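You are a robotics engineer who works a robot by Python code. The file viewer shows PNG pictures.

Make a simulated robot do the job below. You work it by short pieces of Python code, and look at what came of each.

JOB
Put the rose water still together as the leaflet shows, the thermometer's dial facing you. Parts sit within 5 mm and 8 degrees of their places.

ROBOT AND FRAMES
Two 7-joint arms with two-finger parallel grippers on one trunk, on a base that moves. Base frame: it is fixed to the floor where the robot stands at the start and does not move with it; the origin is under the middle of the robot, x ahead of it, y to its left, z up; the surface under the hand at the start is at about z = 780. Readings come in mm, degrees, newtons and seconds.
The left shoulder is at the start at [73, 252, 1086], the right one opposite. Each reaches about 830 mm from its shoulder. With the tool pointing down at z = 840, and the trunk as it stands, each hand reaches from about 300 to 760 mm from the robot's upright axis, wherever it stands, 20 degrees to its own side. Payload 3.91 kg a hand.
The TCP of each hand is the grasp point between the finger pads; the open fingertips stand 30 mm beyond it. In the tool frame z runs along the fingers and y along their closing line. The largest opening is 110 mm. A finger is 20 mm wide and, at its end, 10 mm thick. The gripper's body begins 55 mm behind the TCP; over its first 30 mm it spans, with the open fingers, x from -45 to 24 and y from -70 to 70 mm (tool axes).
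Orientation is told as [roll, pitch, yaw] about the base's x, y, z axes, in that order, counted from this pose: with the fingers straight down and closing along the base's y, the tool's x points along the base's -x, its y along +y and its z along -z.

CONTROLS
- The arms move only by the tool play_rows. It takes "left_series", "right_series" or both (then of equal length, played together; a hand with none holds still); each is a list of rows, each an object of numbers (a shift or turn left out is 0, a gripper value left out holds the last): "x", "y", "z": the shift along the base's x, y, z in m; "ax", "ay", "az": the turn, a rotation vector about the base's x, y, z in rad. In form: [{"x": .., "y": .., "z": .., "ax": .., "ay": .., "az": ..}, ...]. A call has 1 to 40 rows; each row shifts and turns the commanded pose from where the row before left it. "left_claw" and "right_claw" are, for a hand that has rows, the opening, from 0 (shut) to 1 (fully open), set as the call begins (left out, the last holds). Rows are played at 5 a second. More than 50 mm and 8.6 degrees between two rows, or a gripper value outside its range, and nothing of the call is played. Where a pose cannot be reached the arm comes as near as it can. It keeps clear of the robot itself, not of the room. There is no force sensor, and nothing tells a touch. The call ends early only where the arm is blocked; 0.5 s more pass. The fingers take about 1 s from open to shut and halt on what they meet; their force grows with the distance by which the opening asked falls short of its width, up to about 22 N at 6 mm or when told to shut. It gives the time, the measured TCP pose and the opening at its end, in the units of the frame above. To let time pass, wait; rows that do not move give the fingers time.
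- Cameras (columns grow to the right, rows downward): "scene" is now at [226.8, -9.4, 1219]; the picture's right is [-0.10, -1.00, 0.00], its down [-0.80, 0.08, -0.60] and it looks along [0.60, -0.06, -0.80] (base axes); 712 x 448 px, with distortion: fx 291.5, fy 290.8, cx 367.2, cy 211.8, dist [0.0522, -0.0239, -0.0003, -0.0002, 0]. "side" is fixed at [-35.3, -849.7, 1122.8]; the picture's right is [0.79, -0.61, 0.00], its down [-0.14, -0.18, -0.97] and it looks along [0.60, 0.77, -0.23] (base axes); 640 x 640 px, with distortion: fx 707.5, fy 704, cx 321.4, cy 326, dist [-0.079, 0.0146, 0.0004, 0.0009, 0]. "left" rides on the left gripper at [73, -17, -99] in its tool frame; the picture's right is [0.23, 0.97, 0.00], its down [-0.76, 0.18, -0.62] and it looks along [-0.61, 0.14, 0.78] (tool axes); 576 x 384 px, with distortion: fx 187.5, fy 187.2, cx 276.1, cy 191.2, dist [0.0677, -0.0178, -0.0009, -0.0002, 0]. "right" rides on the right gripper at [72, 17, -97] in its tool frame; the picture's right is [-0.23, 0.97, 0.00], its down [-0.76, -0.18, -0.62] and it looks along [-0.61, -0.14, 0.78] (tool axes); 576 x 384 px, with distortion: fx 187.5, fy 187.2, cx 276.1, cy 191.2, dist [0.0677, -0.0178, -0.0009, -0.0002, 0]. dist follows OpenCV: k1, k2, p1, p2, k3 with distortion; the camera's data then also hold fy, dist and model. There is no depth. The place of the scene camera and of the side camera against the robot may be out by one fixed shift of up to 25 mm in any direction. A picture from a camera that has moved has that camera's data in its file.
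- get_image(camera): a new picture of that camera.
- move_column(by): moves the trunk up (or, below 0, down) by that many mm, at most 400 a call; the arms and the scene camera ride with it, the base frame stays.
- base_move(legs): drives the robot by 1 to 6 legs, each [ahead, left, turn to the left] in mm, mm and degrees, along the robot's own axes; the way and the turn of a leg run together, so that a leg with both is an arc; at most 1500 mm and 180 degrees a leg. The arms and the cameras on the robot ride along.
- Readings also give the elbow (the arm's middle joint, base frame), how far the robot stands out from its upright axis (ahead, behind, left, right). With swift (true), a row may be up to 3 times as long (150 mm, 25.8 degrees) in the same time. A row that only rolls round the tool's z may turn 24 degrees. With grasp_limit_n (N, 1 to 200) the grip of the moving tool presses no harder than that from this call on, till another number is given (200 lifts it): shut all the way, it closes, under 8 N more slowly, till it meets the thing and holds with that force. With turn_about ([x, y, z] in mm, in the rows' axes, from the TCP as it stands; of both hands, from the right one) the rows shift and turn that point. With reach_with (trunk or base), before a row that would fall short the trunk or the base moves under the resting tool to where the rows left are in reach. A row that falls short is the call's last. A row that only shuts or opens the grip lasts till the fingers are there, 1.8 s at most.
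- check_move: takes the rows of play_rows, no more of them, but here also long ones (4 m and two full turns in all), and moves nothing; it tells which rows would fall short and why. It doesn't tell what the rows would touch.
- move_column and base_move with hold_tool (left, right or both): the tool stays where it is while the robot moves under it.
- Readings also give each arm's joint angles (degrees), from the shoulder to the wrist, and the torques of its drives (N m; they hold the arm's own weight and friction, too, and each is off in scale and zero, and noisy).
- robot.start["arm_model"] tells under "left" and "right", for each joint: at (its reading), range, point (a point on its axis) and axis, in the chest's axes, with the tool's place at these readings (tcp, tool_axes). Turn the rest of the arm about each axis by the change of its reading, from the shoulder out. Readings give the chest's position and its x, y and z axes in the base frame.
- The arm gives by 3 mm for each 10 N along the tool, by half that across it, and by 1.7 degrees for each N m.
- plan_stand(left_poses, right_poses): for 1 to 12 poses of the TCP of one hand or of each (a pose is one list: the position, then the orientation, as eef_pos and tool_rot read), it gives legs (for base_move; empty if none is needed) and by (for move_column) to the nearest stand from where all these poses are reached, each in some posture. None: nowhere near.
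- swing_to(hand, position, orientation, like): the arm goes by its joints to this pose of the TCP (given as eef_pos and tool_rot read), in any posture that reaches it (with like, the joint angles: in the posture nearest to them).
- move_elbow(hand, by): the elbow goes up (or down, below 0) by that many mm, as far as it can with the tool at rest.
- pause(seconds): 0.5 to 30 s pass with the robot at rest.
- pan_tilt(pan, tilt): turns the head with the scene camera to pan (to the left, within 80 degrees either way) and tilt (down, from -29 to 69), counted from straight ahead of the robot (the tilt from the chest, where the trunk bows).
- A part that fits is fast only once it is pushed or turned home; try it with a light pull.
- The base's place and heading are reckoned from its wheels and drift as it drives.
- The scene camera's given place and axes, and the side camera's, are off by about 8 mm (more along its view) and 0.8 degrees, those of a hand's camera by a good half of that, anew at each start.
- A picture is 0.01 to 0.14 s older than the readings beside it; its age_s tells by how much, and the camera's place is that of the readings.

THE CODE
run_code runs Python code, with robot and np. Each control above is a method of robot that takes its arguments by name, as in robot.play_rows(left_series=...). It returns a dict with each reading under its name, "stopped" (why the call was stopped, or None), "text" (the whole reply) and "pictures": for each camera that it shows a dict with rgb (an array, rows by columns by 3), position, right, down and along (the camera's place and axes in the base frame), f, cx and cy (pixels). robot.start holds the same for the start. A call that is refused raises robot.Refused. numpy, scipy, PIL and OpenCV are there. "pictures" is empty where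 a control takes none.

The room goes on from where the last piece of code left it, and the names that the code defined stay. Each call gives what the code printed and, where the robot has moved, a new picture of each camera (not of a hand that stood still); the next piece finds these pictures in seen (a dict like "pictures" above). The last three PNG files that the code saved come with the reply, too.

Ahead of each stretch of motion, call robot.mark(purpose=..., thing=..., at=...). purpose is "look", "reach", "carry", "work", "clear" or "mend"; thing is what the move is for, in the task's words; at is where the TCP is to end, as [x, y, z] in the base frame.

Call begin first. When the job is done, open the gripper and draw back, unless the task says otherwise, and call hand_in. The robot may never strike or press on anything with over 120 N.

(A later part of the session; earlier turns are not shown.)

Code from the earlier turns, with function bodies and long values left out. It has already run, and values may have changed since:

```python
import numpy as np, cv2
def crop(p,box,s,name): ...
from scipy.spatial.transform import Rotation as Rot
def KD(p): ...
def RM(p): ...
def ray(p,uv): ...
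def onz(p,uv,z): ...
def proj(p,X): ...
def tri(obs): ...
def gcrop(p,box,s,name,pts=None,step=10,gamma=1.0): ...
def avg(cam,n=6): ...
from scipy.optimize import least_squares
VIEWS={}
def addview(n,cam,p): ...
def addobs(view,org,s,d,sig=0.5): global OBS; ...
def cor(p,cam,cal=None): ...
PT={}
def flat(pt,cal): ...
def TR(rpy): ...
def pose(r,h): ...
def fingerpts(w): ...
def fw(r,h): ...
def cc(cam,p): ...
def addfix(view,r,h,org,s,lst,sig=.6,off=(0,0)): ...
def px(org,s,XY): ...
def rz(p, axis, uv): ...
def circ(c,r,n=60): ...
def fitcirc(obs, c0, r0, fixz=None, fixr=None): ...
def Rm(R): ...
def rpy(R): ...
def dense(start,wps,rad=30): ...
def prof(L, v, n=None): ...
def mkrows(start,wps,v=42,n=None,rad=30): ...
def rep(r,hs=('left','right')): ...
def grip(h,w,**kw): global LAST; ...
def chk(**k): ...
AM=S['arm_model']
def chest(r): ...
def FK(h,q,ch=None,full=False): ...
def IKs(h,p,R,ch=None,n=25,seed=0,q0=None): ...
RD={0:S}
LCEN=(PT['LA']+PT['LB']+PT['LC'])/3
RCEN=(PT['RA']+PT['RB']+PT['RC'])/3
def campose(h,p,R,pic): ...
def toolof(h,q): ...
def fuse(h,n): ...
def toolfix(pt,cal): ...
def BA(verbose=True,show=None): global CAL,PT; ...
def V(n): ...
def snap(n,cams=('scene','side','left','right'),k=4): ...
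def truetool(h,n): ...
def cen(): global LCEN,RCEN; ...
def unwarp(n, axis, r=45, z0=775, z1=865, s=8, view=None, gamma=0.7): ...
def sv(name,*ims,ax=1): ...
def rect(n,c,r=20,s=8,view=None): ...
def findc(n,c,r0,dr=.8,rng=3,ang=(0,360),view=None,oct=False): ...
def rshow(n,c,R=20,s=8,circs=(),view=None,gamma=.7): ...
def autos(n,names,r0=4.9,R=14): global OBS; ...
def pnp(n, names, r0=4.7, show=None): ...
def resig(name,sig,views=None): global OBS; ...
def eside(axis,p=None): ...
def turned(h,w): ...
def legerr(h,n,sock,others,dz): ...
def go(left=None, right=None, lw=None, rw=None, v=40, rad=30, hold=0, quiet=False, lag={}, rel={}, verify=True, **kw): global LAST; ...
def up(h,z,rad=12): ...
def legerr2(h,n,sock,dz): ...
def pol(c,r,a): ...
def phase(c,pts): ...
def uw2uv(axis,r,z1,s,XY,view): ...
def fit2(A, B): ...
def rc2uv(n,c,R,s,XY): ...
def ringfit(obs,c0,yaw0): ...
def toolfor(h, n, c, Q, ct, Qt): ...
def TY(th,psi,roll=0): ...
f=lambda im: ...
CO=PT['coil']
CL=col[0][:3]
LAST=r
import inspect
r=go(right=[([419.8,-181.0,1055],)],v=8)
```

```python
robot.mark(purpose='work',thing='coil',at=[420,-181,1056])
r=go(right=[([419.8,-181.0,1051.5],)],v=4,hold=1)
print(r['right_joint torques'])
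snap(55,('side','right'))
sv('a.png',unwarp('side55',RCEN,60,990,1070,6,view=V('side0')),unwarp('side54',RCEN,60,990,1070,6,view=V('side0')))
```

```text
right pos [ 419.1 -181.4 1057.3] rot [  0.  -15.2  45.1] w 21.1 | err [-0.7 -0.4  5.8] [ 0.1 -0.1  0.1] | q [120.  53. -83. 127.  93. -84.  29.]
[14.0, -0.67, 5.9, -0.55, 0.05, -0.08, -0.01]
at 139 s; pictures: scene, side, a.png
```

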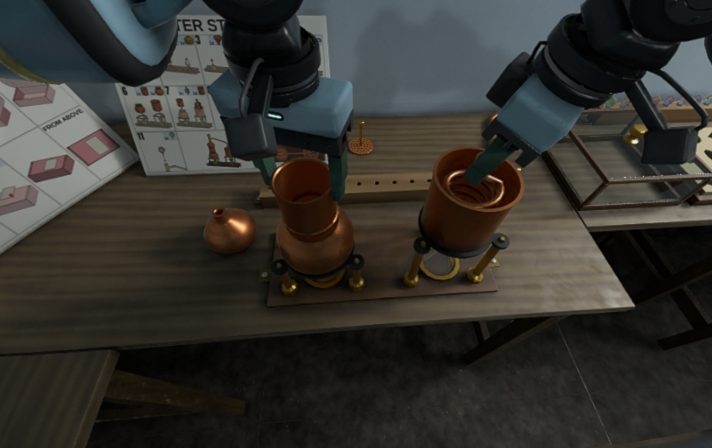

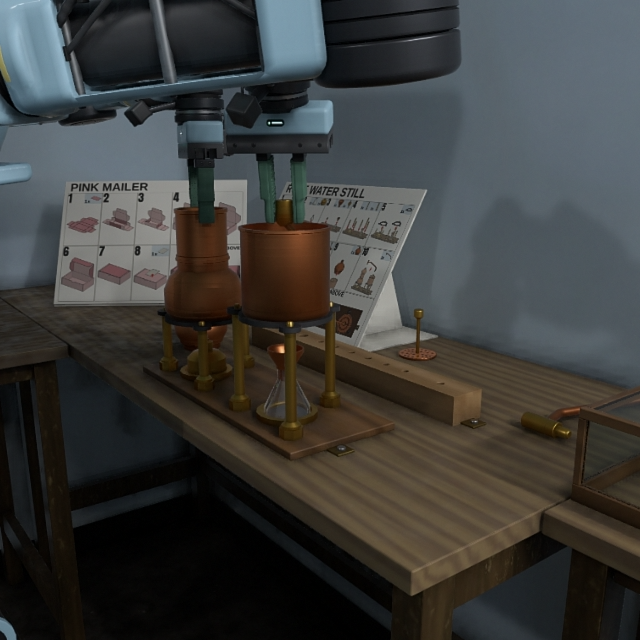

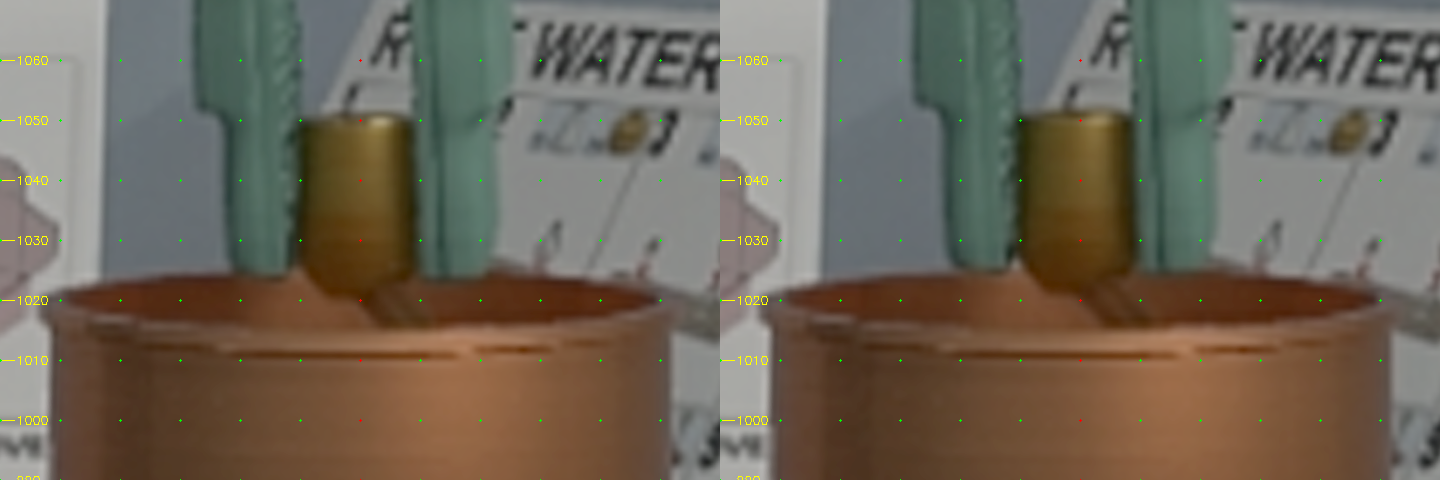

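```python
print(list(VIEWS.keys()))
print({k:np.round(v,1) for k,v in PT.items()})
import os,glob
print(sorted(glob.glob('*.png')))
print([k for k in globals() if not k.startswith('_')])
```

```text
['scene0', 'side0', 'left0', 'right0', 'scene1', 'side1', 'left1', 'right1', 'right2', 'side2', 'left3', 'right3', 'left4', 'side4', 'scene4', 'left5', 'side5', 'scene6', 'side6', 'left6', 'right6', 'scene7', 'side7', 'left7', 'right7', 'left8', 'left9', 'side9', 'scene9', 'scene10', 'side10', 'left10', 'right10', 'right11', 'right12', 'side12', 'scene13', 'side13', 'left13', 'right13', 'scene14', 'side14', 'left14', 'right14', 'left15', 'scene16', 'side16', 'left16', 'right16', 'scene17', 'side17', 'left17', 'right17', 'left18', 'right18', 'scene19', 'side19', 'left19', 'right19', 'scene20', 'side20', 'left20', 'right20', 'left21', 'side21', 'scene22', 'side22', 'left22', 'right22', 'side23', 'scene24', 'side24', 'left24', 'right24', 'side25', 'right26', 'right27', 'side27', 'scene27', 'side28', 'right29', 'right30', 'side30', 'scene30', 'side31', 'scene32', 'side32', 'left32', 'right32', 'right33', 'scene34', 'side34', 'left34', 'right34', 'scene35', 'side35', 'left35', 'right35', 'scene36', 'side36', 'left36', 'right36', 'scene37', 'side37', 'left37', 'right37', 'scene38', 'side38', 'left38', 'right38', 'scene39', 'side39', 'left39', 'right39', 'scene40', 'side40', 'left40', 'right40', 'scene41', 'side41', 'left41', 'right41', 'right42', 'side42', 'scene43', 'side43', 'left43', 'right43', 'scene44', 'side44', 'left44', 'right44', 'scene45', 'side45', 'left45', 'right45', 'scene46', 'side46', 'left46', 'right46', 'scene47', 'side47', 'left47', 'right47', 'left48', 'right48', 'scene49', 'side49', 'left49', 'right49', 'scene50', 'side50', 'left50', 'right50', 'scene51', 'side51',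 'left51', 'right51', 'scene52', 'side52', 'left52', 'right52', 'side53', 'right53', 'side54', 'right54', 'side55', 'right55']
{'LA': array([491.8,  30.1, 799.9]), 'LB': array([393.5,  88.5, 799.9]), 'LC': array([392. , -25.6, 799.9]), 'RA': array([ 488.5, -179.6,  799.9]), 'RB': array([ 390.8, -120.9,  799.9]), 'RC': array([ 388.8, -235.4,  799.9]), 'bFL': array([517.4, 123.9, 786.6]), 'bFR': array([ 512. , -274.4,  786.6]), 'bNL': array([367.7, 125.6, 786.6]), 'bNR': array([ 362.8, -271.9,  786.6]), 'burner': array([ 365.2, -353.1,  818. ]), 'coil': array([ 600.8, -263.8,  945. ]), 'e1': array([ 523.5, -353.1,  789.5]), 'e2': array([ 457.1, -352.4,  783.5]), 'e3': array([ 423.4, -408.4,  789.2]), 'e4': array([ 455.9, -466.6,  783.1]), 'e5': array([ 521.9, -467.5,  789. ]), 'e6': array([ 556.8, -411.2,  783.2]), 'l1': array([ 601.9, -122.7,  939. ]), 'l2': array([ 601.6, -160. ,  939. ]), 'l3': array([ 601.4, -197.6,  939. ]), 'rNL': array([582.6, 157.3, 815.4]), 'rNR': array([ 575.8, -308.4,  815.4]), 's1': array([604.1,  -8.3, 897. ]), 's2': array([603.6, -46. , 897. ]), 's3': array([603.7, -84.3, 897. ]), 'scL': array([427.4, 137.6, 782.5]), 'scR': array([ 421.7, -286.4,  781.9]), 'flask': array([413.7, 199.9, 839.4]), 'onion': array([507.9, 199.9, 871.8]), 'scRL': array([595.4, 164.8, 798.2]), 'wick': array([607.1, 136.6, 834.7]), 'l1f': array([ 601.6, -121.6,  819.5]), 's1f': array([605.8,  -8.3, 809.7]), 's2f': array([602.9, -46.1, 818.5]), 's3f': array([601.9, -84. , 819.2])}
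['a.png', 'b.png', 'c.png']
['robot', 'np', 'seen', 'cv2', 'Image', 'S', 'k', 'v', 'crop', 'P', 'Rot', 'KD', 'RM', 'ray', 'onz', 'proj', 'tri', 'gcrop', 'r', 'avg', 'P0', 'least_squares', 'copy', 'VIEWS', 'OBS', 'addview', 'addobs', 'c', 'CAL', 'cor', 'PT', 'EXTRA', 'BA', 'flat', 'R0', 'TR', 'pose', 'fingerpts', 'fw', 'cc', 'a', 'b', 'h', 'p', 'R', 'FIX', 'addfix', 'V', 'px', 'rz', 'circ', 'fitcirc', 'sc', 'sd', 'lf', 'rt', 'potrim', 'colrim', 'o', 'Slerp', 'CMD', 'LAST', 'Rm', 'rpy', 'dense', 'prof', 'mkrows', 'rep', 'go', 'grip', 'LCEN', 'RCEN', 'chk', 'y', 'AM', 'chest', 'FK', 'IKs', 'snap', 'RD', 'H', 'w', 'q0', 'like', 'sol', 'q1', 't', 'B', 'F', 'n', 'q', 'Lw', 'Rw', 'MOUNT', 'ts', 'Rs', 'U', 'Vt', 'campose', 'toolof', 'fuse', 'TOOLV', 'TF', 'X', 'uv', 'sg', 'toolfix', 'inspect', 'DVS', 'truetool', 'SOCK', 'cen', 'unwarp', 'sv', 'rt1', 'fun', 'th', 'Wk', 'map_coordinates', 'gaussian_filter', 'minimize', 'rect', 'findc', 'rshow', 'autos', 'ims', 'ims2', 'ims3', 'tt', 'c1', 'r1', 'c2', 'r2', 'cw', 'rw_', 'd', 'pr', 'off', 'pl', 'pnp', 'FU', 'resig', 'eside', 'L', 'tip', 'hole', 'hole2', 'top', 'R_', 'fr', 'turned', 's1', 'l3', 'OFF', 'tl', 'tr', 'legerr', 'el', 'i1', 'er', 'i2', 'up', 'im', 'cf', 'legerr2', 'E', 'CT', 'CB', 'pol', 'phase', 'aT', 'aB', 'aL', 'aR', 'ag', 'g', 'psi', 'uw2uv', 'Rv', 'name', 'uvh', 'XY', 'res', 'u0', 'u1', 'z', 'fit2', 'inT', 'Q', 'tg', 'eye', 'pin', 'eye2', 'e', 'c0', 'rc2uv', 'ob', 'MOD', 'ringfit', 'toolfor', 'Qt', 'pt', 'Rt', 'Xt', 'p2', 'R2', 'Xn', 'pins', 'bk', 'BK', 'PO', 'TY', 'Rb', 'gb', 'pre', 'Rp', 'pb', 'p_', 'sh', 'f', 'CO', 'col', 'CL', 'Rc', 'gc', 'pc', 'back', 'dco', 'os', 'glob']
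at 139 s; pictures: none, as the robot has not moved
```

```python
sv('a.png',cv2.resize(VIEWS['scene1'][1]['rgb'],None,fx=2,fy=2,interpolation=cv2.INTER_CUBIC))
cand=[]
Lc=np.array([760,140,900.])
for n in VIEWS:
    if n.startswith(('left','right')):
        p=VIEWS[n][1]; d=Lc-p['position']; z=d@p['along']
        if z>0:
            uv=proj(p,Lc[None])[0]
            if 0<uv[0]<576 and 0<uv[1]<300: cand.append((round(z),n,uv.round()))
print(sorted(cand,key=lambda t:t[0])[:20])
```

```text
[(185, 'left41', array([122., 296.])), (185, 'left43', array([123., 294.])), (189, 'left6', array([372., 293.])), (195, 'left9', array([369., 283.])), (212, 'right29', array([514., 242.])), (221, 'left24', array([153., 253.])), (221, 'left34', array([153., 253.])), (221, 'left35', array([153., 253.])), (221, 'left37', array([153., 253.])), (221, 'left38', array([153., 253.])), (222, 'left32', array([153., 252.])), (222, 'left36', array([153., 252.])), (222, 'left39', array([153., 253.])), (222, 'left40', array([153., 253.])), (229, 'right3', array([512., 298.])), (235, 'right22', array([557., 205.])), (240, 'right26', array([517., 210.])), (242, 'left44', array([162., 232.])), (248, 'right12', array([266., 292.])), (272, 'left21', array([380., 280.]))]
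at 139 s; pictures: a.png
```

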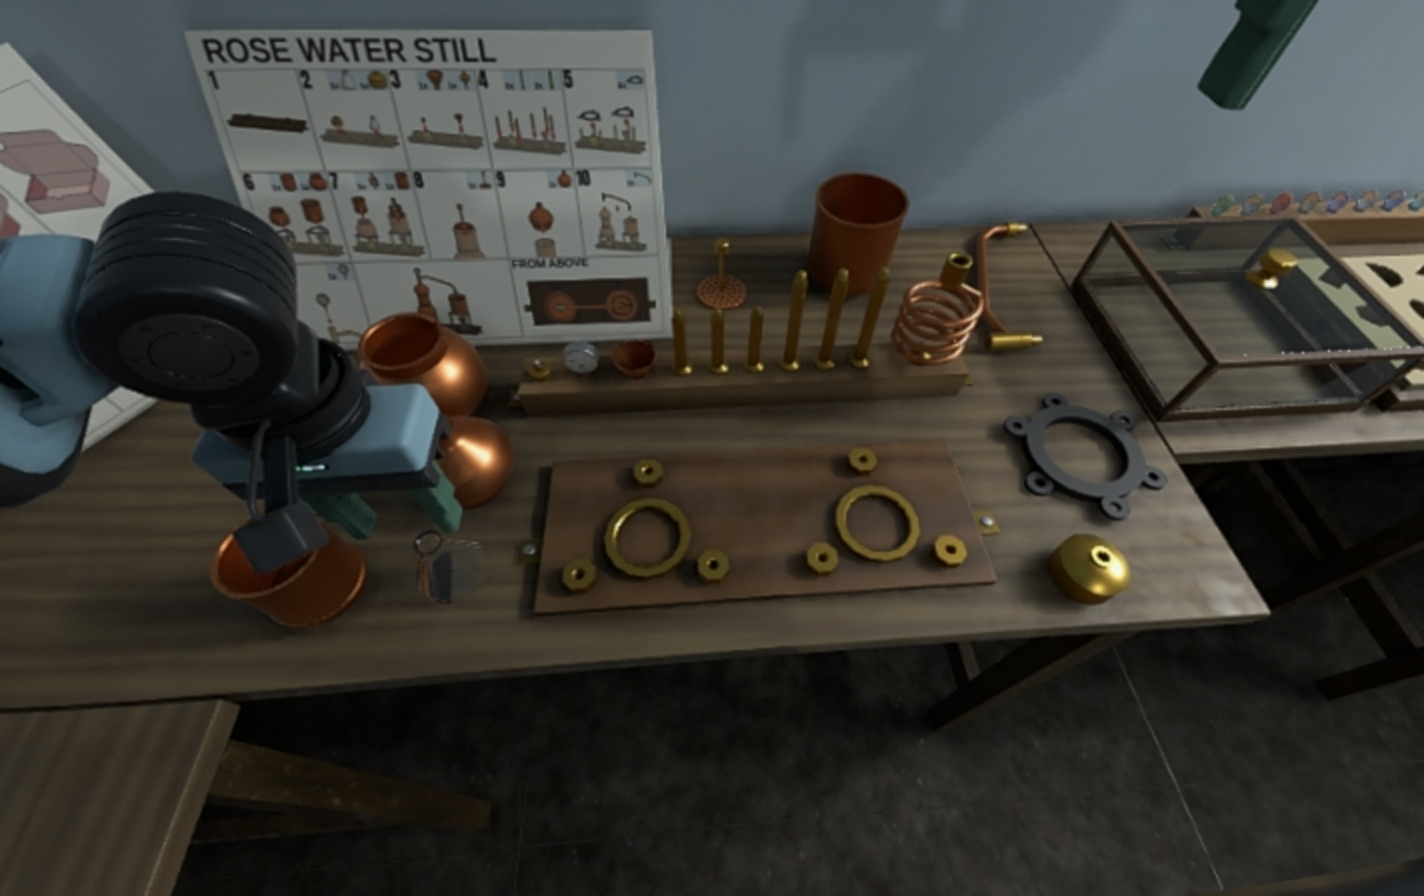

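```python
def big(n,box,s,g=.8):
    im=VIEWS[n][1]['rgb'][box[1]:box[3],box[0]:box[2]]
    im=cv2.resize(im,None,fx=s,fy=s,interpolation=cv2.INTER_CUBIC); return (255*(im/255.)**g).astype(np.uint8)
sv('a.png',big('scene1',(150,80,340,180),7))
sv('b.png',VIEWS['left9'][1]['rgb'],VIEWS['left24'][1]['rgb'])
sv('c.png',VIEWS['right12'][1]['rgb'],VIEWS['left21'][1]['rgb'])
```

```text
at 139 s; pictures: a.png, b.png, c.png
```

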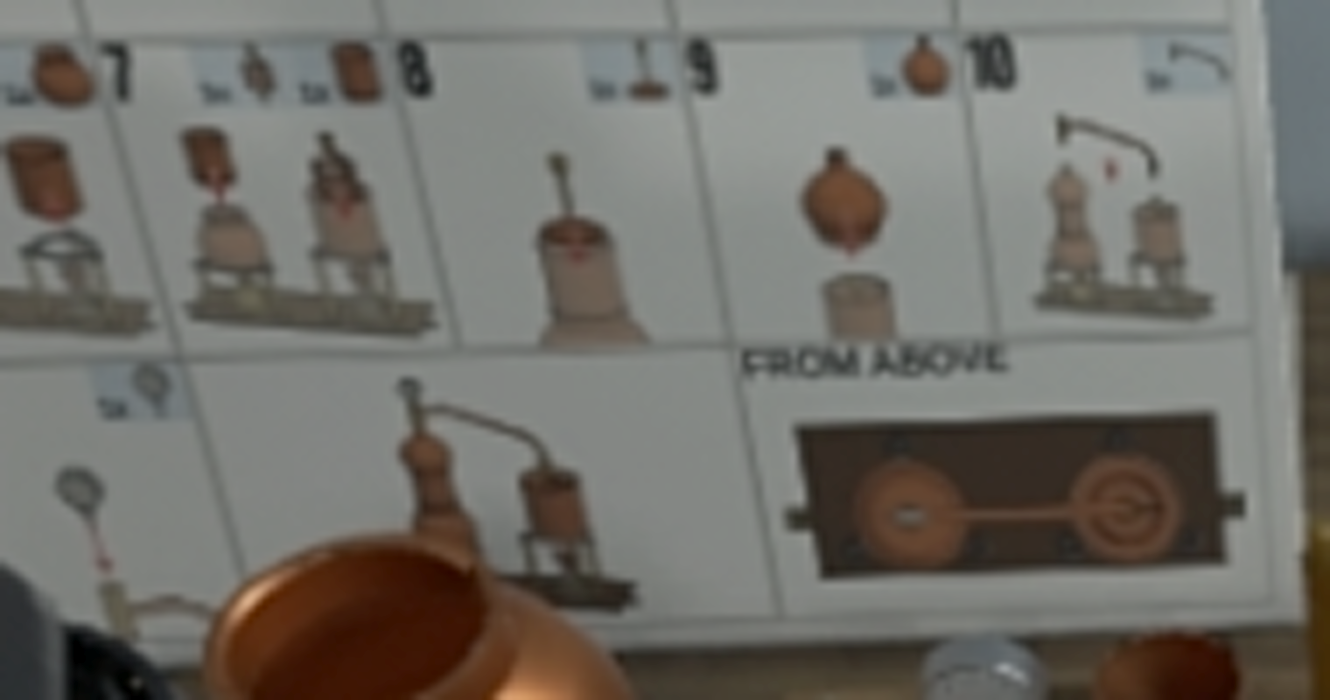

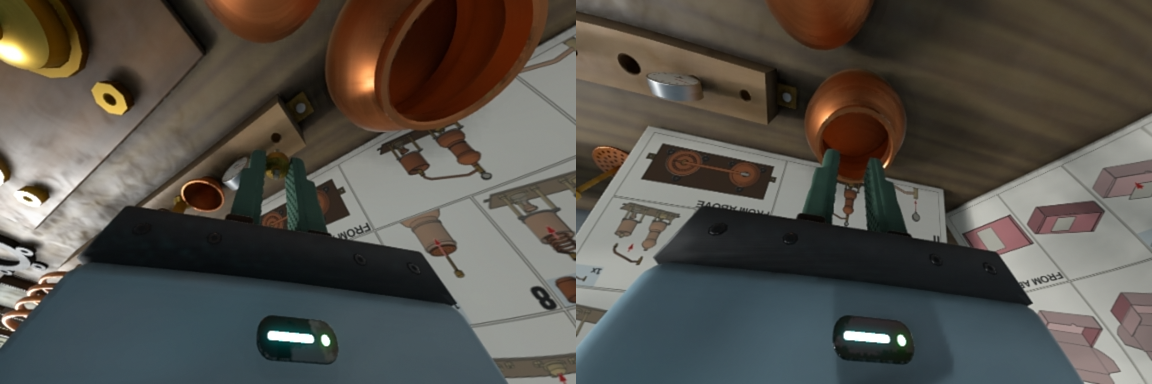

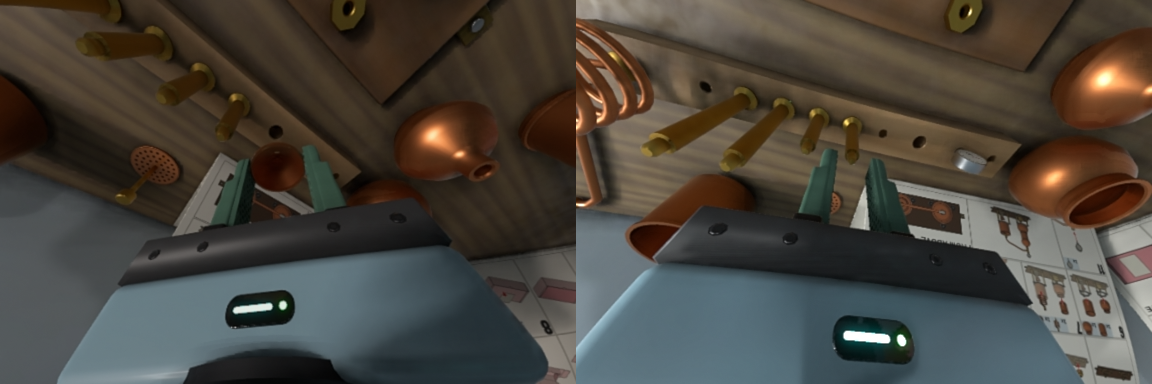

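```python
SV=np.array([763,-63.])
ims=[unwarp(n,SV,45,765,870,4,view=(V('side0') if n.startswith('side') else None)) for n in ('side55','scene1','scene52','right12')]
sv('a.png',*ims)
L=[]
for n in VIEWS:
    if n.startswith(('left','right')):
        p=V(n); X=np.r_[SV,830.]; d=X-p['position']; z=d@p['along']
        if z>0:
            uv=proj(p,X[None])[0]
            if 0<uv[0]<576 and 0<uv[1]<(260-abs(uv[0]-280)*0): L.append((round(np.linalg.norm(d)),n,uv.round()))
print(sorted(L,key=lambda t:t[0])[:20])
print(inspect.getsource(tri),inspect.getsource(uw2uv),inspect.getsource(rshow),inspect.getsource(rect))
```

```text
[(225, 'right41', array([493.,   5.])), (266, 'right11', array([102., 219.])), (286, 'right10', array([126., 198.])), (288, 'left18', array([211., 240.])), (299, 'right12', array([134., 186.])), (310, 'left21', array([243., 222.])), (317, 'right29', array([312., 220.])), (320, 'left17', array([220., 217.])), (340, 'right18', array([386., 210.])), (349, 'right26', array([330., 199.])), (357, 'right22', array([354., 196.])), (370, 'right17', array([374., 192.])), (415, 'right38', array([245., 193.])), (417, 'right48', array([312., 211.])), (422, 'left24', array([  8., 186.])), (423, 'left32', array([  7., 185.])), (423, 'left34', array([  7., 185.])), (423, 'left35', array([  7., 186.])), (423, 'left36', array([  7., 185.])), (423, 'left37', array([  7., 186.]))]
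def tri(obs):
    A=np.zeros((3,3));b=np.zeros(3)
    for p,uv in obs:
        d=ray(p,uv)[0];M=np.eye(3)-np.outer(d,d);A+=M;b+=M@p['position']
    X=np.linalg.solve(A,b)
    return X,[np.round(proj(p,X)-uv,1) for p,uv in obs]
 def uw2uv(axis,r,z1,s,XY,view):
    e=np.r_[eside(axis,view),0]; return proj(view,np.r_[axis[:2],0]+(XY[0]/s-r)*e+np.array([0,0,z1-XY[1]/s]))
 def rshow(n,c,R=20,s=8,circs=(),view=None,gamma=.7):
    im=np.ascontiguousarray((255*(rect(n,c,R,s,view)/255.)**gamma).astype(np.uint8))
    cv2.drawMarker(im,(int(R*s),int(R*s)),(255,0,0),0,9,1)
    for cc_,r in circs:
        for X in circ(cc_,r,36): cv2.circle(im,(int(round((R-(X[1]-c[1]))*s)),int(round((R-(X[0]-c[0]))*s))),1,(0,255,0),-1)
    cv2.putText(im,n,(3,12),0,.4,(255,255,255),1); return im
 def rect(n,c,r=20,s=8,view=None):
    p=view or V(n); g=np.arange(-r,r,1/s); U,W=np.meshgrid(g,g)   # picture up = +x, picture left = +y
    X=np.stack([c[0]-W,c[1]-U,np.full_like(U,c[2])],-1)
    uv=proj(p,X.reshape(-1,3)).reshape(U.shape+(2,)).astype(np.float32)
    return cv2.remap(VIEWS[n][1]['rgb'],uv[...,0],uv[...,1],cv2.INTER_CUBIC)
at 139 s; pictures: a.png
```

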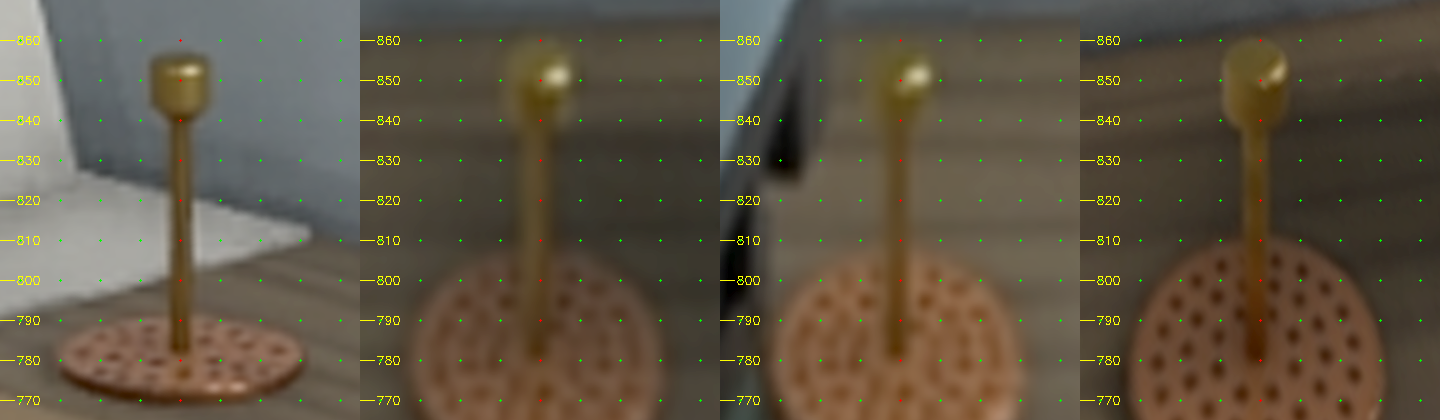

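```python
print(robot.start['chest position'],robot.start['chest axes'], CL, CO)
p=V('left52'); print(p['position'])
def draw(n,curves,box=None,s=3,g=.55,view=None):
    p=view or V(n); im=VIEWS[n][1]['rgb']; box=box or (0,0,im.shape[1],im.shape[0])
    im=np.ascontiguousarray(big(n,box,s,g))
    for X in curves:
        uv=proj(p,np.atleast_2d(X))
        for u in uv: cv2.circle(im,(int(round((u[0]-box[0]+.5)*s-.5)),int(round((u[1]-box[1]+.5)*s-.5))),1,(0,255,0),-1)
    return im
sv('a.png',draw('left52',[],(130,0,430,230),4,.45))
sv('b.png',draw('scene52',[circ(np.r_[LCEN,1028.5],32,36),circ(np.r_[LCEN,960],32,36)],(250,140,370,290),6,.45))
sv('c.png',VIEWS['right41'][1]['rgb'],VIEWS['right42'][1]['rgb'])
```

```text
[56.7, 0.4, 1095.4] [[0.8595, 0.0, -0.5112], [0.0, 1.0, 0.0], [0.5112, 0.0, 0.8595]] [409.5 305.1 858.1] [ 600.8 -263.8  945. ]
[ 352.    41.1 1143.2]
at 139 s; pictures: a.png, b.png, c.png
```

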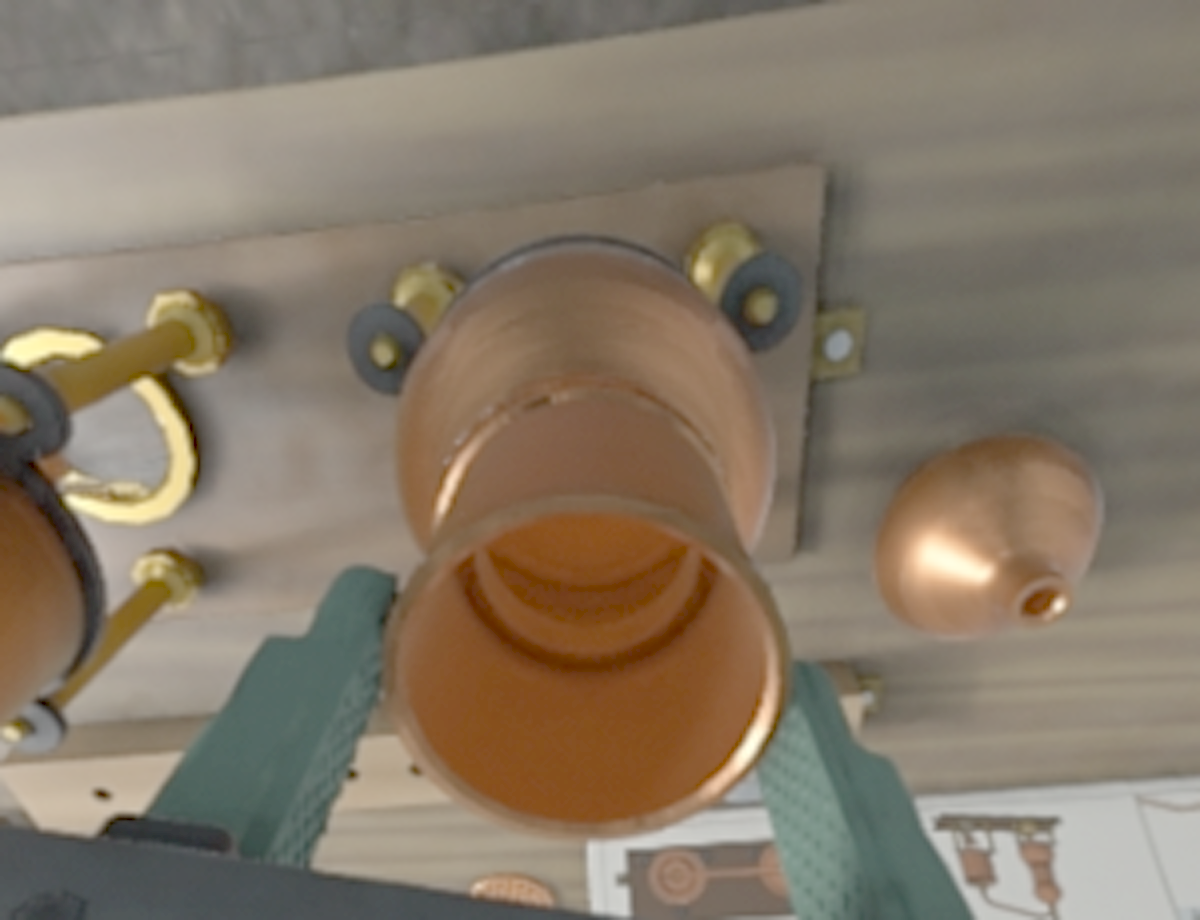

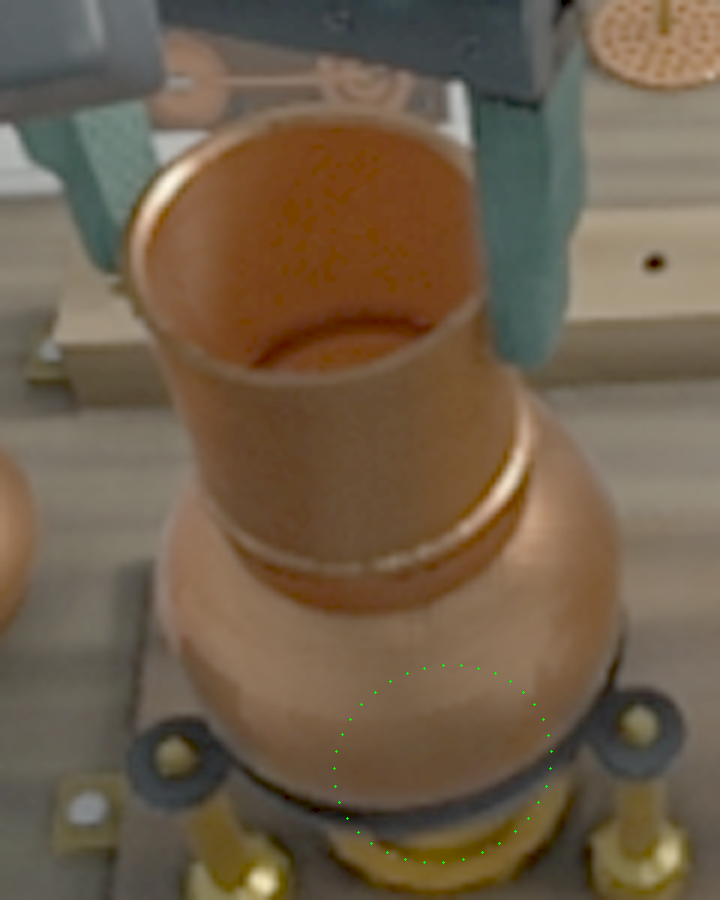

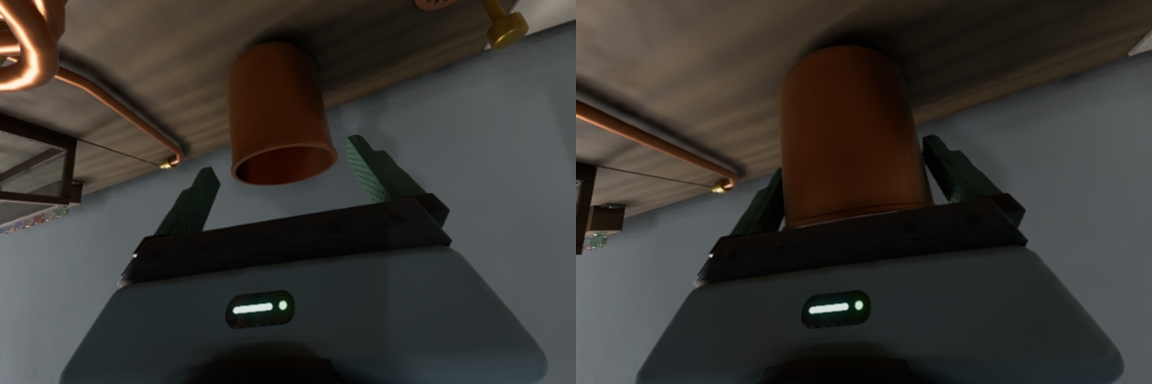

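```python
LC=np.array(LCEN[:2]);RC=np.array(RCEN[:2])
for n,r0 in (('left52',32),('scene52',32)):
    for rr in (32,36.5):
        try: print(n,rr,findc(n,np.r_[LC,1028.5],rr,dr=.8,rng=3))
        except Exception as e: print(e)
sv('a.png',draw('left52',[circ(np.r_[LC,1028.5],32,48),circ(np.r_[LC,960],32,48),circ(np.r_[LC,950],29,48)],(210,100,350,220),8,.45))
sv('b.png',draw('scene52',[circ(np.r_[LC,1028.5],32,36),circ(np.r_[LC,960],32,36)],(260,150,350,250),9,.45))
sv('c.png',unwarp('side55',LC,60,930,1060,6,view=V('side0')))
```

```text
left52 32 (array([ 426.4,   31.7, 1028.5]), np.float64(32.12010962950385))
left52 36.5 (array([ 427.4,   31.5, 1028.5]), np.float64(36.66416082728631))
scene52 32 (array([ 425.9,   32.2, 1028.5]), np.float64(32.13628967933246))
scene52 36.5 (array([ 427.7,   30.5, 1028.5]), np.float64(36.649690665825645))
at 139 s; pictures: a.png, b.png, c.png
```

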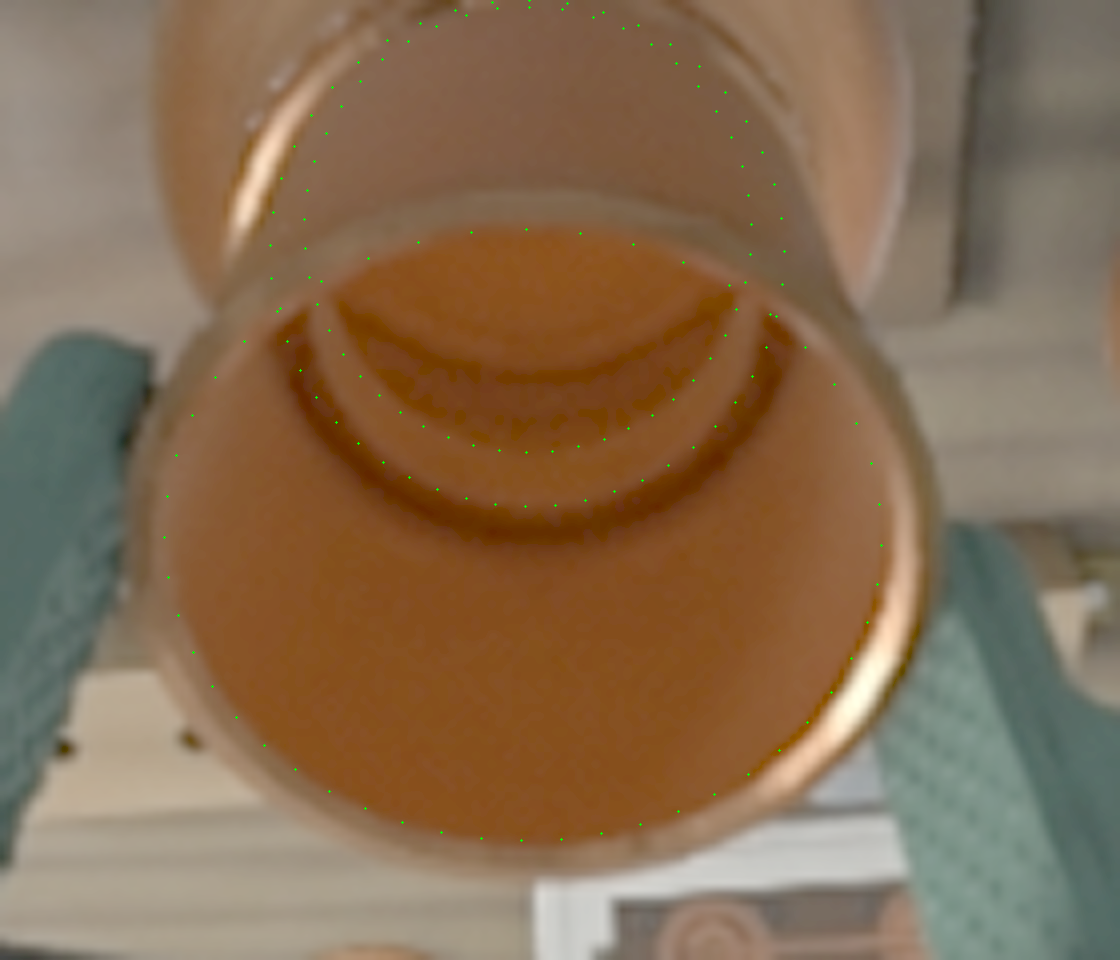

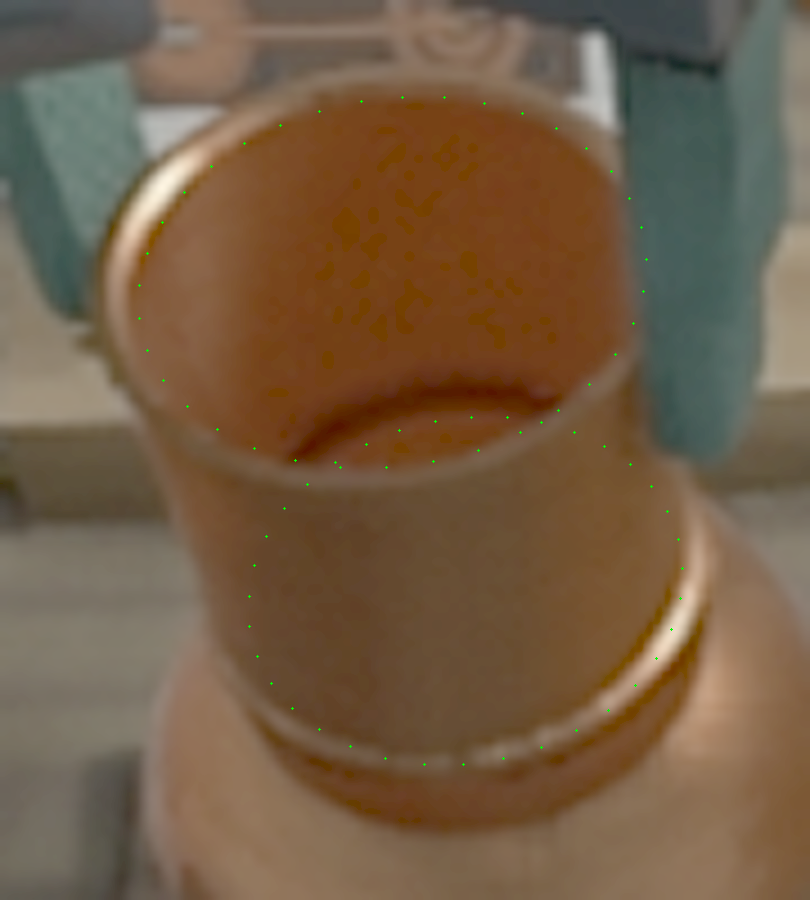

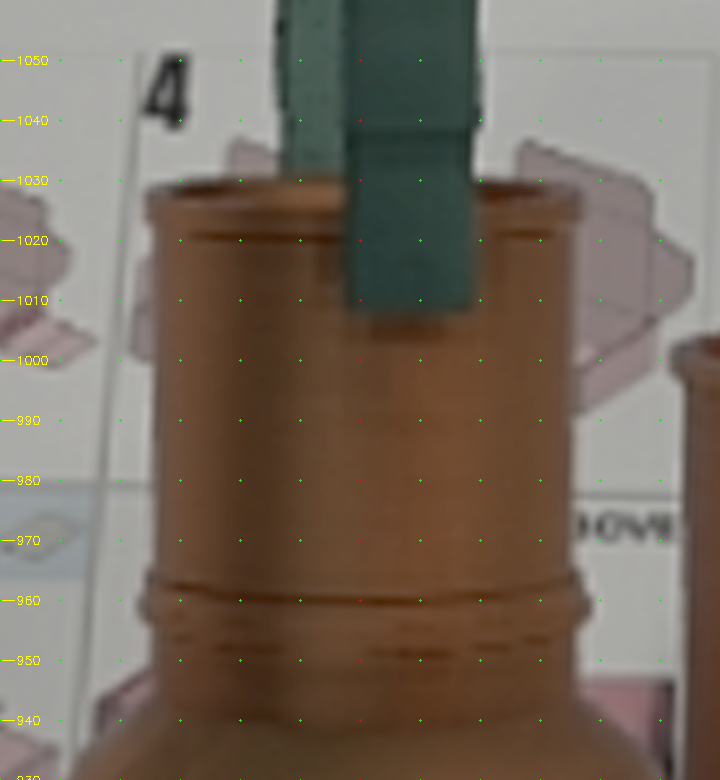

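```python
def family(h,p,R,ch=None,q0=None,zs=None):
    # IK solutions with the elbow at chosen heights
    R=Rm(R); rg=np.array(AM[h]['range']); out=[]; q=np.array(q0 if q0 is not None else LAST[h+'_joint angles'],float)
    for z in zs:
        def f(q):
            a,B,P=FK(h,q,ch,True); return np.r_[a-p,Rot.from_matrix(B@R.T).as_rotvec()*300,.02*(P[3][2]-z)]
        s=least_squares(f,np.clip(q,rg[:,0]+.1,rg[:,1]-.1),bounds=(rg[:,0],rg[:,1]),max_nfev=100)
        P=FK(h,s.x,ch,True)[2]; out.append((s.x,P,np.abs(s.fun[:6]).max()))
    return out
OBST=[(RC,54,1020),(RC,10,1051),(LC,37,1029)]
def clear(P,obst=None):
    S=np.vstack([np.linspace(P[1],P[3],20),np.linspace(P[3],P[5],30)]); o=[]
    for c,r,z in (obst or OBST):
        dr=np.maximum(np.linalg.norm(S[:,:2]-c,axis=1)-r,0); dz=np.maximum(S[:,2]-z,0); o.append(np.hypot(dr,dz).min())
    return np.round(o)
KN=np.array([762.6,-62.6,848.5])
for th,psi in ((30,35),(35,35),(40,35),(40,15),(45,45),(45,60),(50,70),(35,0)):
    R=TY(th,psi); p=KN-22*R[:,2]
    print(th,psi)
    for q,P,e in family('right',p,R,q0=RD[42]['right_joint angles'],zs=(1080,1120,1200)):
        print('   ',q.round(),P[3].round(),P[5].round(),round(e,1),clear(P))
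```

```text
30 35
    [101.  -6. -86.  11.  94. -50. -23.] [ 375. -186. 1098.] [ 670. -124. 1032.] 4.5 [ 54.  33. 171.]
    [101.  -6. -88.  11.  95. -50. -23.] [ 375. -186. 1098.] [ 670. -124. 1032.] 4.5 [ 54.  33. 171.]
    [101.  -6. -89.  11.  97. -49. -23.] [ 375. -186. 1098.] [ 670. -124. 1032.] 4.5 [ 54.  33. 171.]
35 35
    [ 97.   1. -76.  26.  79. -47. -14.] [ 376. -231. 1080.] [ 663. -132. 1022.] 0.0 [ 39.  30. 197.]
    [ 109.   -2. -132.   26.  140.  -34.  -21.] [ 384. -221. 1120.] [ 663. -132. 1022.] 0.0 [ 64.  52. 197.]
    [ 111.   -4. -147.   27.  160.  -33.  -27.] [ 384. -212. 1128.] [ 663. -132. 1022.] 0.1 [ 68.  56. 194.]
40 35
    [ 98.   7. -87.  37.  86. -38.  -8.] [ 377. -265. 1080.] [ 651. -141. 1011.] 0.0 [ 37.  51. 213.]
    [ 108.    5. -121.   37.  122.  -27.  -13.] [ 385. -254. 1120.] [ 651. -141. 1011.] 0.0 [ 60.  61. 212.]
    [ 114.   -1. -147.   37.  162.  -22.  -29.] [ 387. -231. 1144.] [ 651. -141. 1011.] 0.0 [ 71.  67. 205.]
40 15
    [ 98.   6. -90.  43.  59. -42.  35.] [ 377. -259. 1080.] [ 631.  -98. 1011.] 0.0 [ 32.  35. 182.]
    [ 108.    4. -116.   43.   79.  -33.   41.] [ 385. -250. 1120.] [ 631.  -98. 1011.] 0.0 [ 54.  50. 182.]
    [ 116.   -3. -147.   43.  111.  -20.   38.] [ 387. -216. 1159.] [ 631.  -98. 1011.] 0.0 [ 74.  68. 174.]
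45 45
    [ 98.   8. -92.  33. 110. -34. -35.] [ 377. -270. 1080.] [ 657. -169.  998.] 0.0 [ 38.  61. 229.]
    [ 109.    4. -133.   33.  164.  -26.  -52.] [ 385. -253. 1119.] [ 657. -169.  998.] 0.0 [ 58.  64. 225.]
    [ 109.    4. -133.   33.  164.  -26.  -52.] [ 385. -253. 1119.] [ 656. -169.  998.] 0.1 [ 58.  64. 225.]
45 60
    [ 98.  -0. -90.  11. 131. -50. -70.] [ 376. -221. 1081.] [ 672. -192. 1001.] 11.5 [ 35.  32. 211.]
    [ 98.  -0. -90.  11. 130. -50. -70.] [ 376. -221. 1081.] [ 672. -192. 1001.] 11.5 [ 35.  32. 211.]
    [ 99.  -0. -91.  11. 131. -49. -70.] [ 376. -221. 1081.] [ 672. -192. 1001.] 11.5 [ 35.  32. 211.]
50 70
    [ 97.   2. -81.  11. 130. -55. -83.] [ 375. -232. 1077.] [ 672. -214.  992.] 26.4 [ 32.  42. 224.]
    [ 97.   2. -82.  11. 131. -55. -83.] [ 375. -232. 1077.] [ 672. -214.  992.] 26.4 [ 32.  42. 224.]
    [ 97.   2. -81.  11. 131. -55. -83.] [ 375. -232. 1077.] [ 672. -214.  992.] 26.4 [ 32.  42. 224.]
35 0
    [ 97.  -3. -82.  31.  50. -53.  43.] [ 374. -206. 1080.] [ 641.  -63. 1022.] 0.0 [ 38.  17. 149.]
    [ 108.   -5. -123.   31.   89.  -42.   49.] [ 381. -197. 1120.] [ 641.  -63. 1022.] 0.0 [ 63.  48. 150.]
    [ 113.  -10. -147.   31.  115.  -35.   47.] [ 380. -180. 1137.] [ 641.  -63. 1022.] 0.1 [ 74.  63. 146.]
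at 139 s; pictures: none, as the robot has not moved
```

```python
def rect2(n,x0,x1,y0,y1,z,s=4,g=.7,view=None,grid=True):
    # picture up = +x, picture left = +y
    p=view or V(n); X,Y=np.meshgrid(np.arange(x1,x0,-1/s),np.arange(y1,y0,-1/s),indexing='ij')
    uv=proj(p,np.stack([X,Y,np.full_like(X,z)],-1).reshape(-1,3)).reshape(X.shape+(2,)).astype(np.float32)
    im=cv2.remap(VIEWS[n][1]['rgb'],uv[...,0],uv[...,1],cv2.INTER_CUBIC); im=np.ascontiguousarray((255*(im/255.)**g).astype(np.uint8))
    if grid:
        for x in range(int(np.ceil(x0/10))*10,int(x1),10):
            if x%20==0: cv2.putText(im,str(x),(0,int((x1-x)*s)+4),0,.35,(255,255,0),1)
            for y in range(int(np.ceil(y0/10))*10,int(y1),10): cv2.circle(im,(int((y1-y)*s),int((x1-x)*s)),1,(0,255,0) if (x%50 or y%50) else (255,0,0),-1)
        for y in range(int(np.ceil(y0/20))*20,int(y1),20): cv2.putText(im,str(-y),(int((y1-y)*s)-10,10),0,.35,(255,255,0),1)
    cv2.putText(im,n,(30,im.shape[0]-5),0,.4,(255,255,255),1); return im
sv('a.png',*[rect2(n,615,875,-510,-345,786.5,3.3) for n in ('right47','right50','scene1')])
sv('b.png',*[rect2(n,615,875,-510,-345,786.5,3.3) for n in ('right48','right41','right55')])
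print([ (n,V(n)['position']) for n in ('right47','right48','right49','right50','right41','scene52')])
```

```text
[('right47', array([ 513.5, -328. , 1073.7])), ('right48', array([ 513.6, -326.6, 1035.3])), ('right49', array([ 514.1, -325.4, 1095.8])), ('right50', array([ 336.3, -240.6, 1277.6])), ('right41', array([ 613.1, -173. ,  956.4])), ('scene52', array([ 191.6,  -15.8, 1281.1]))]
at 139 s; pictures: a.png, b.png
```

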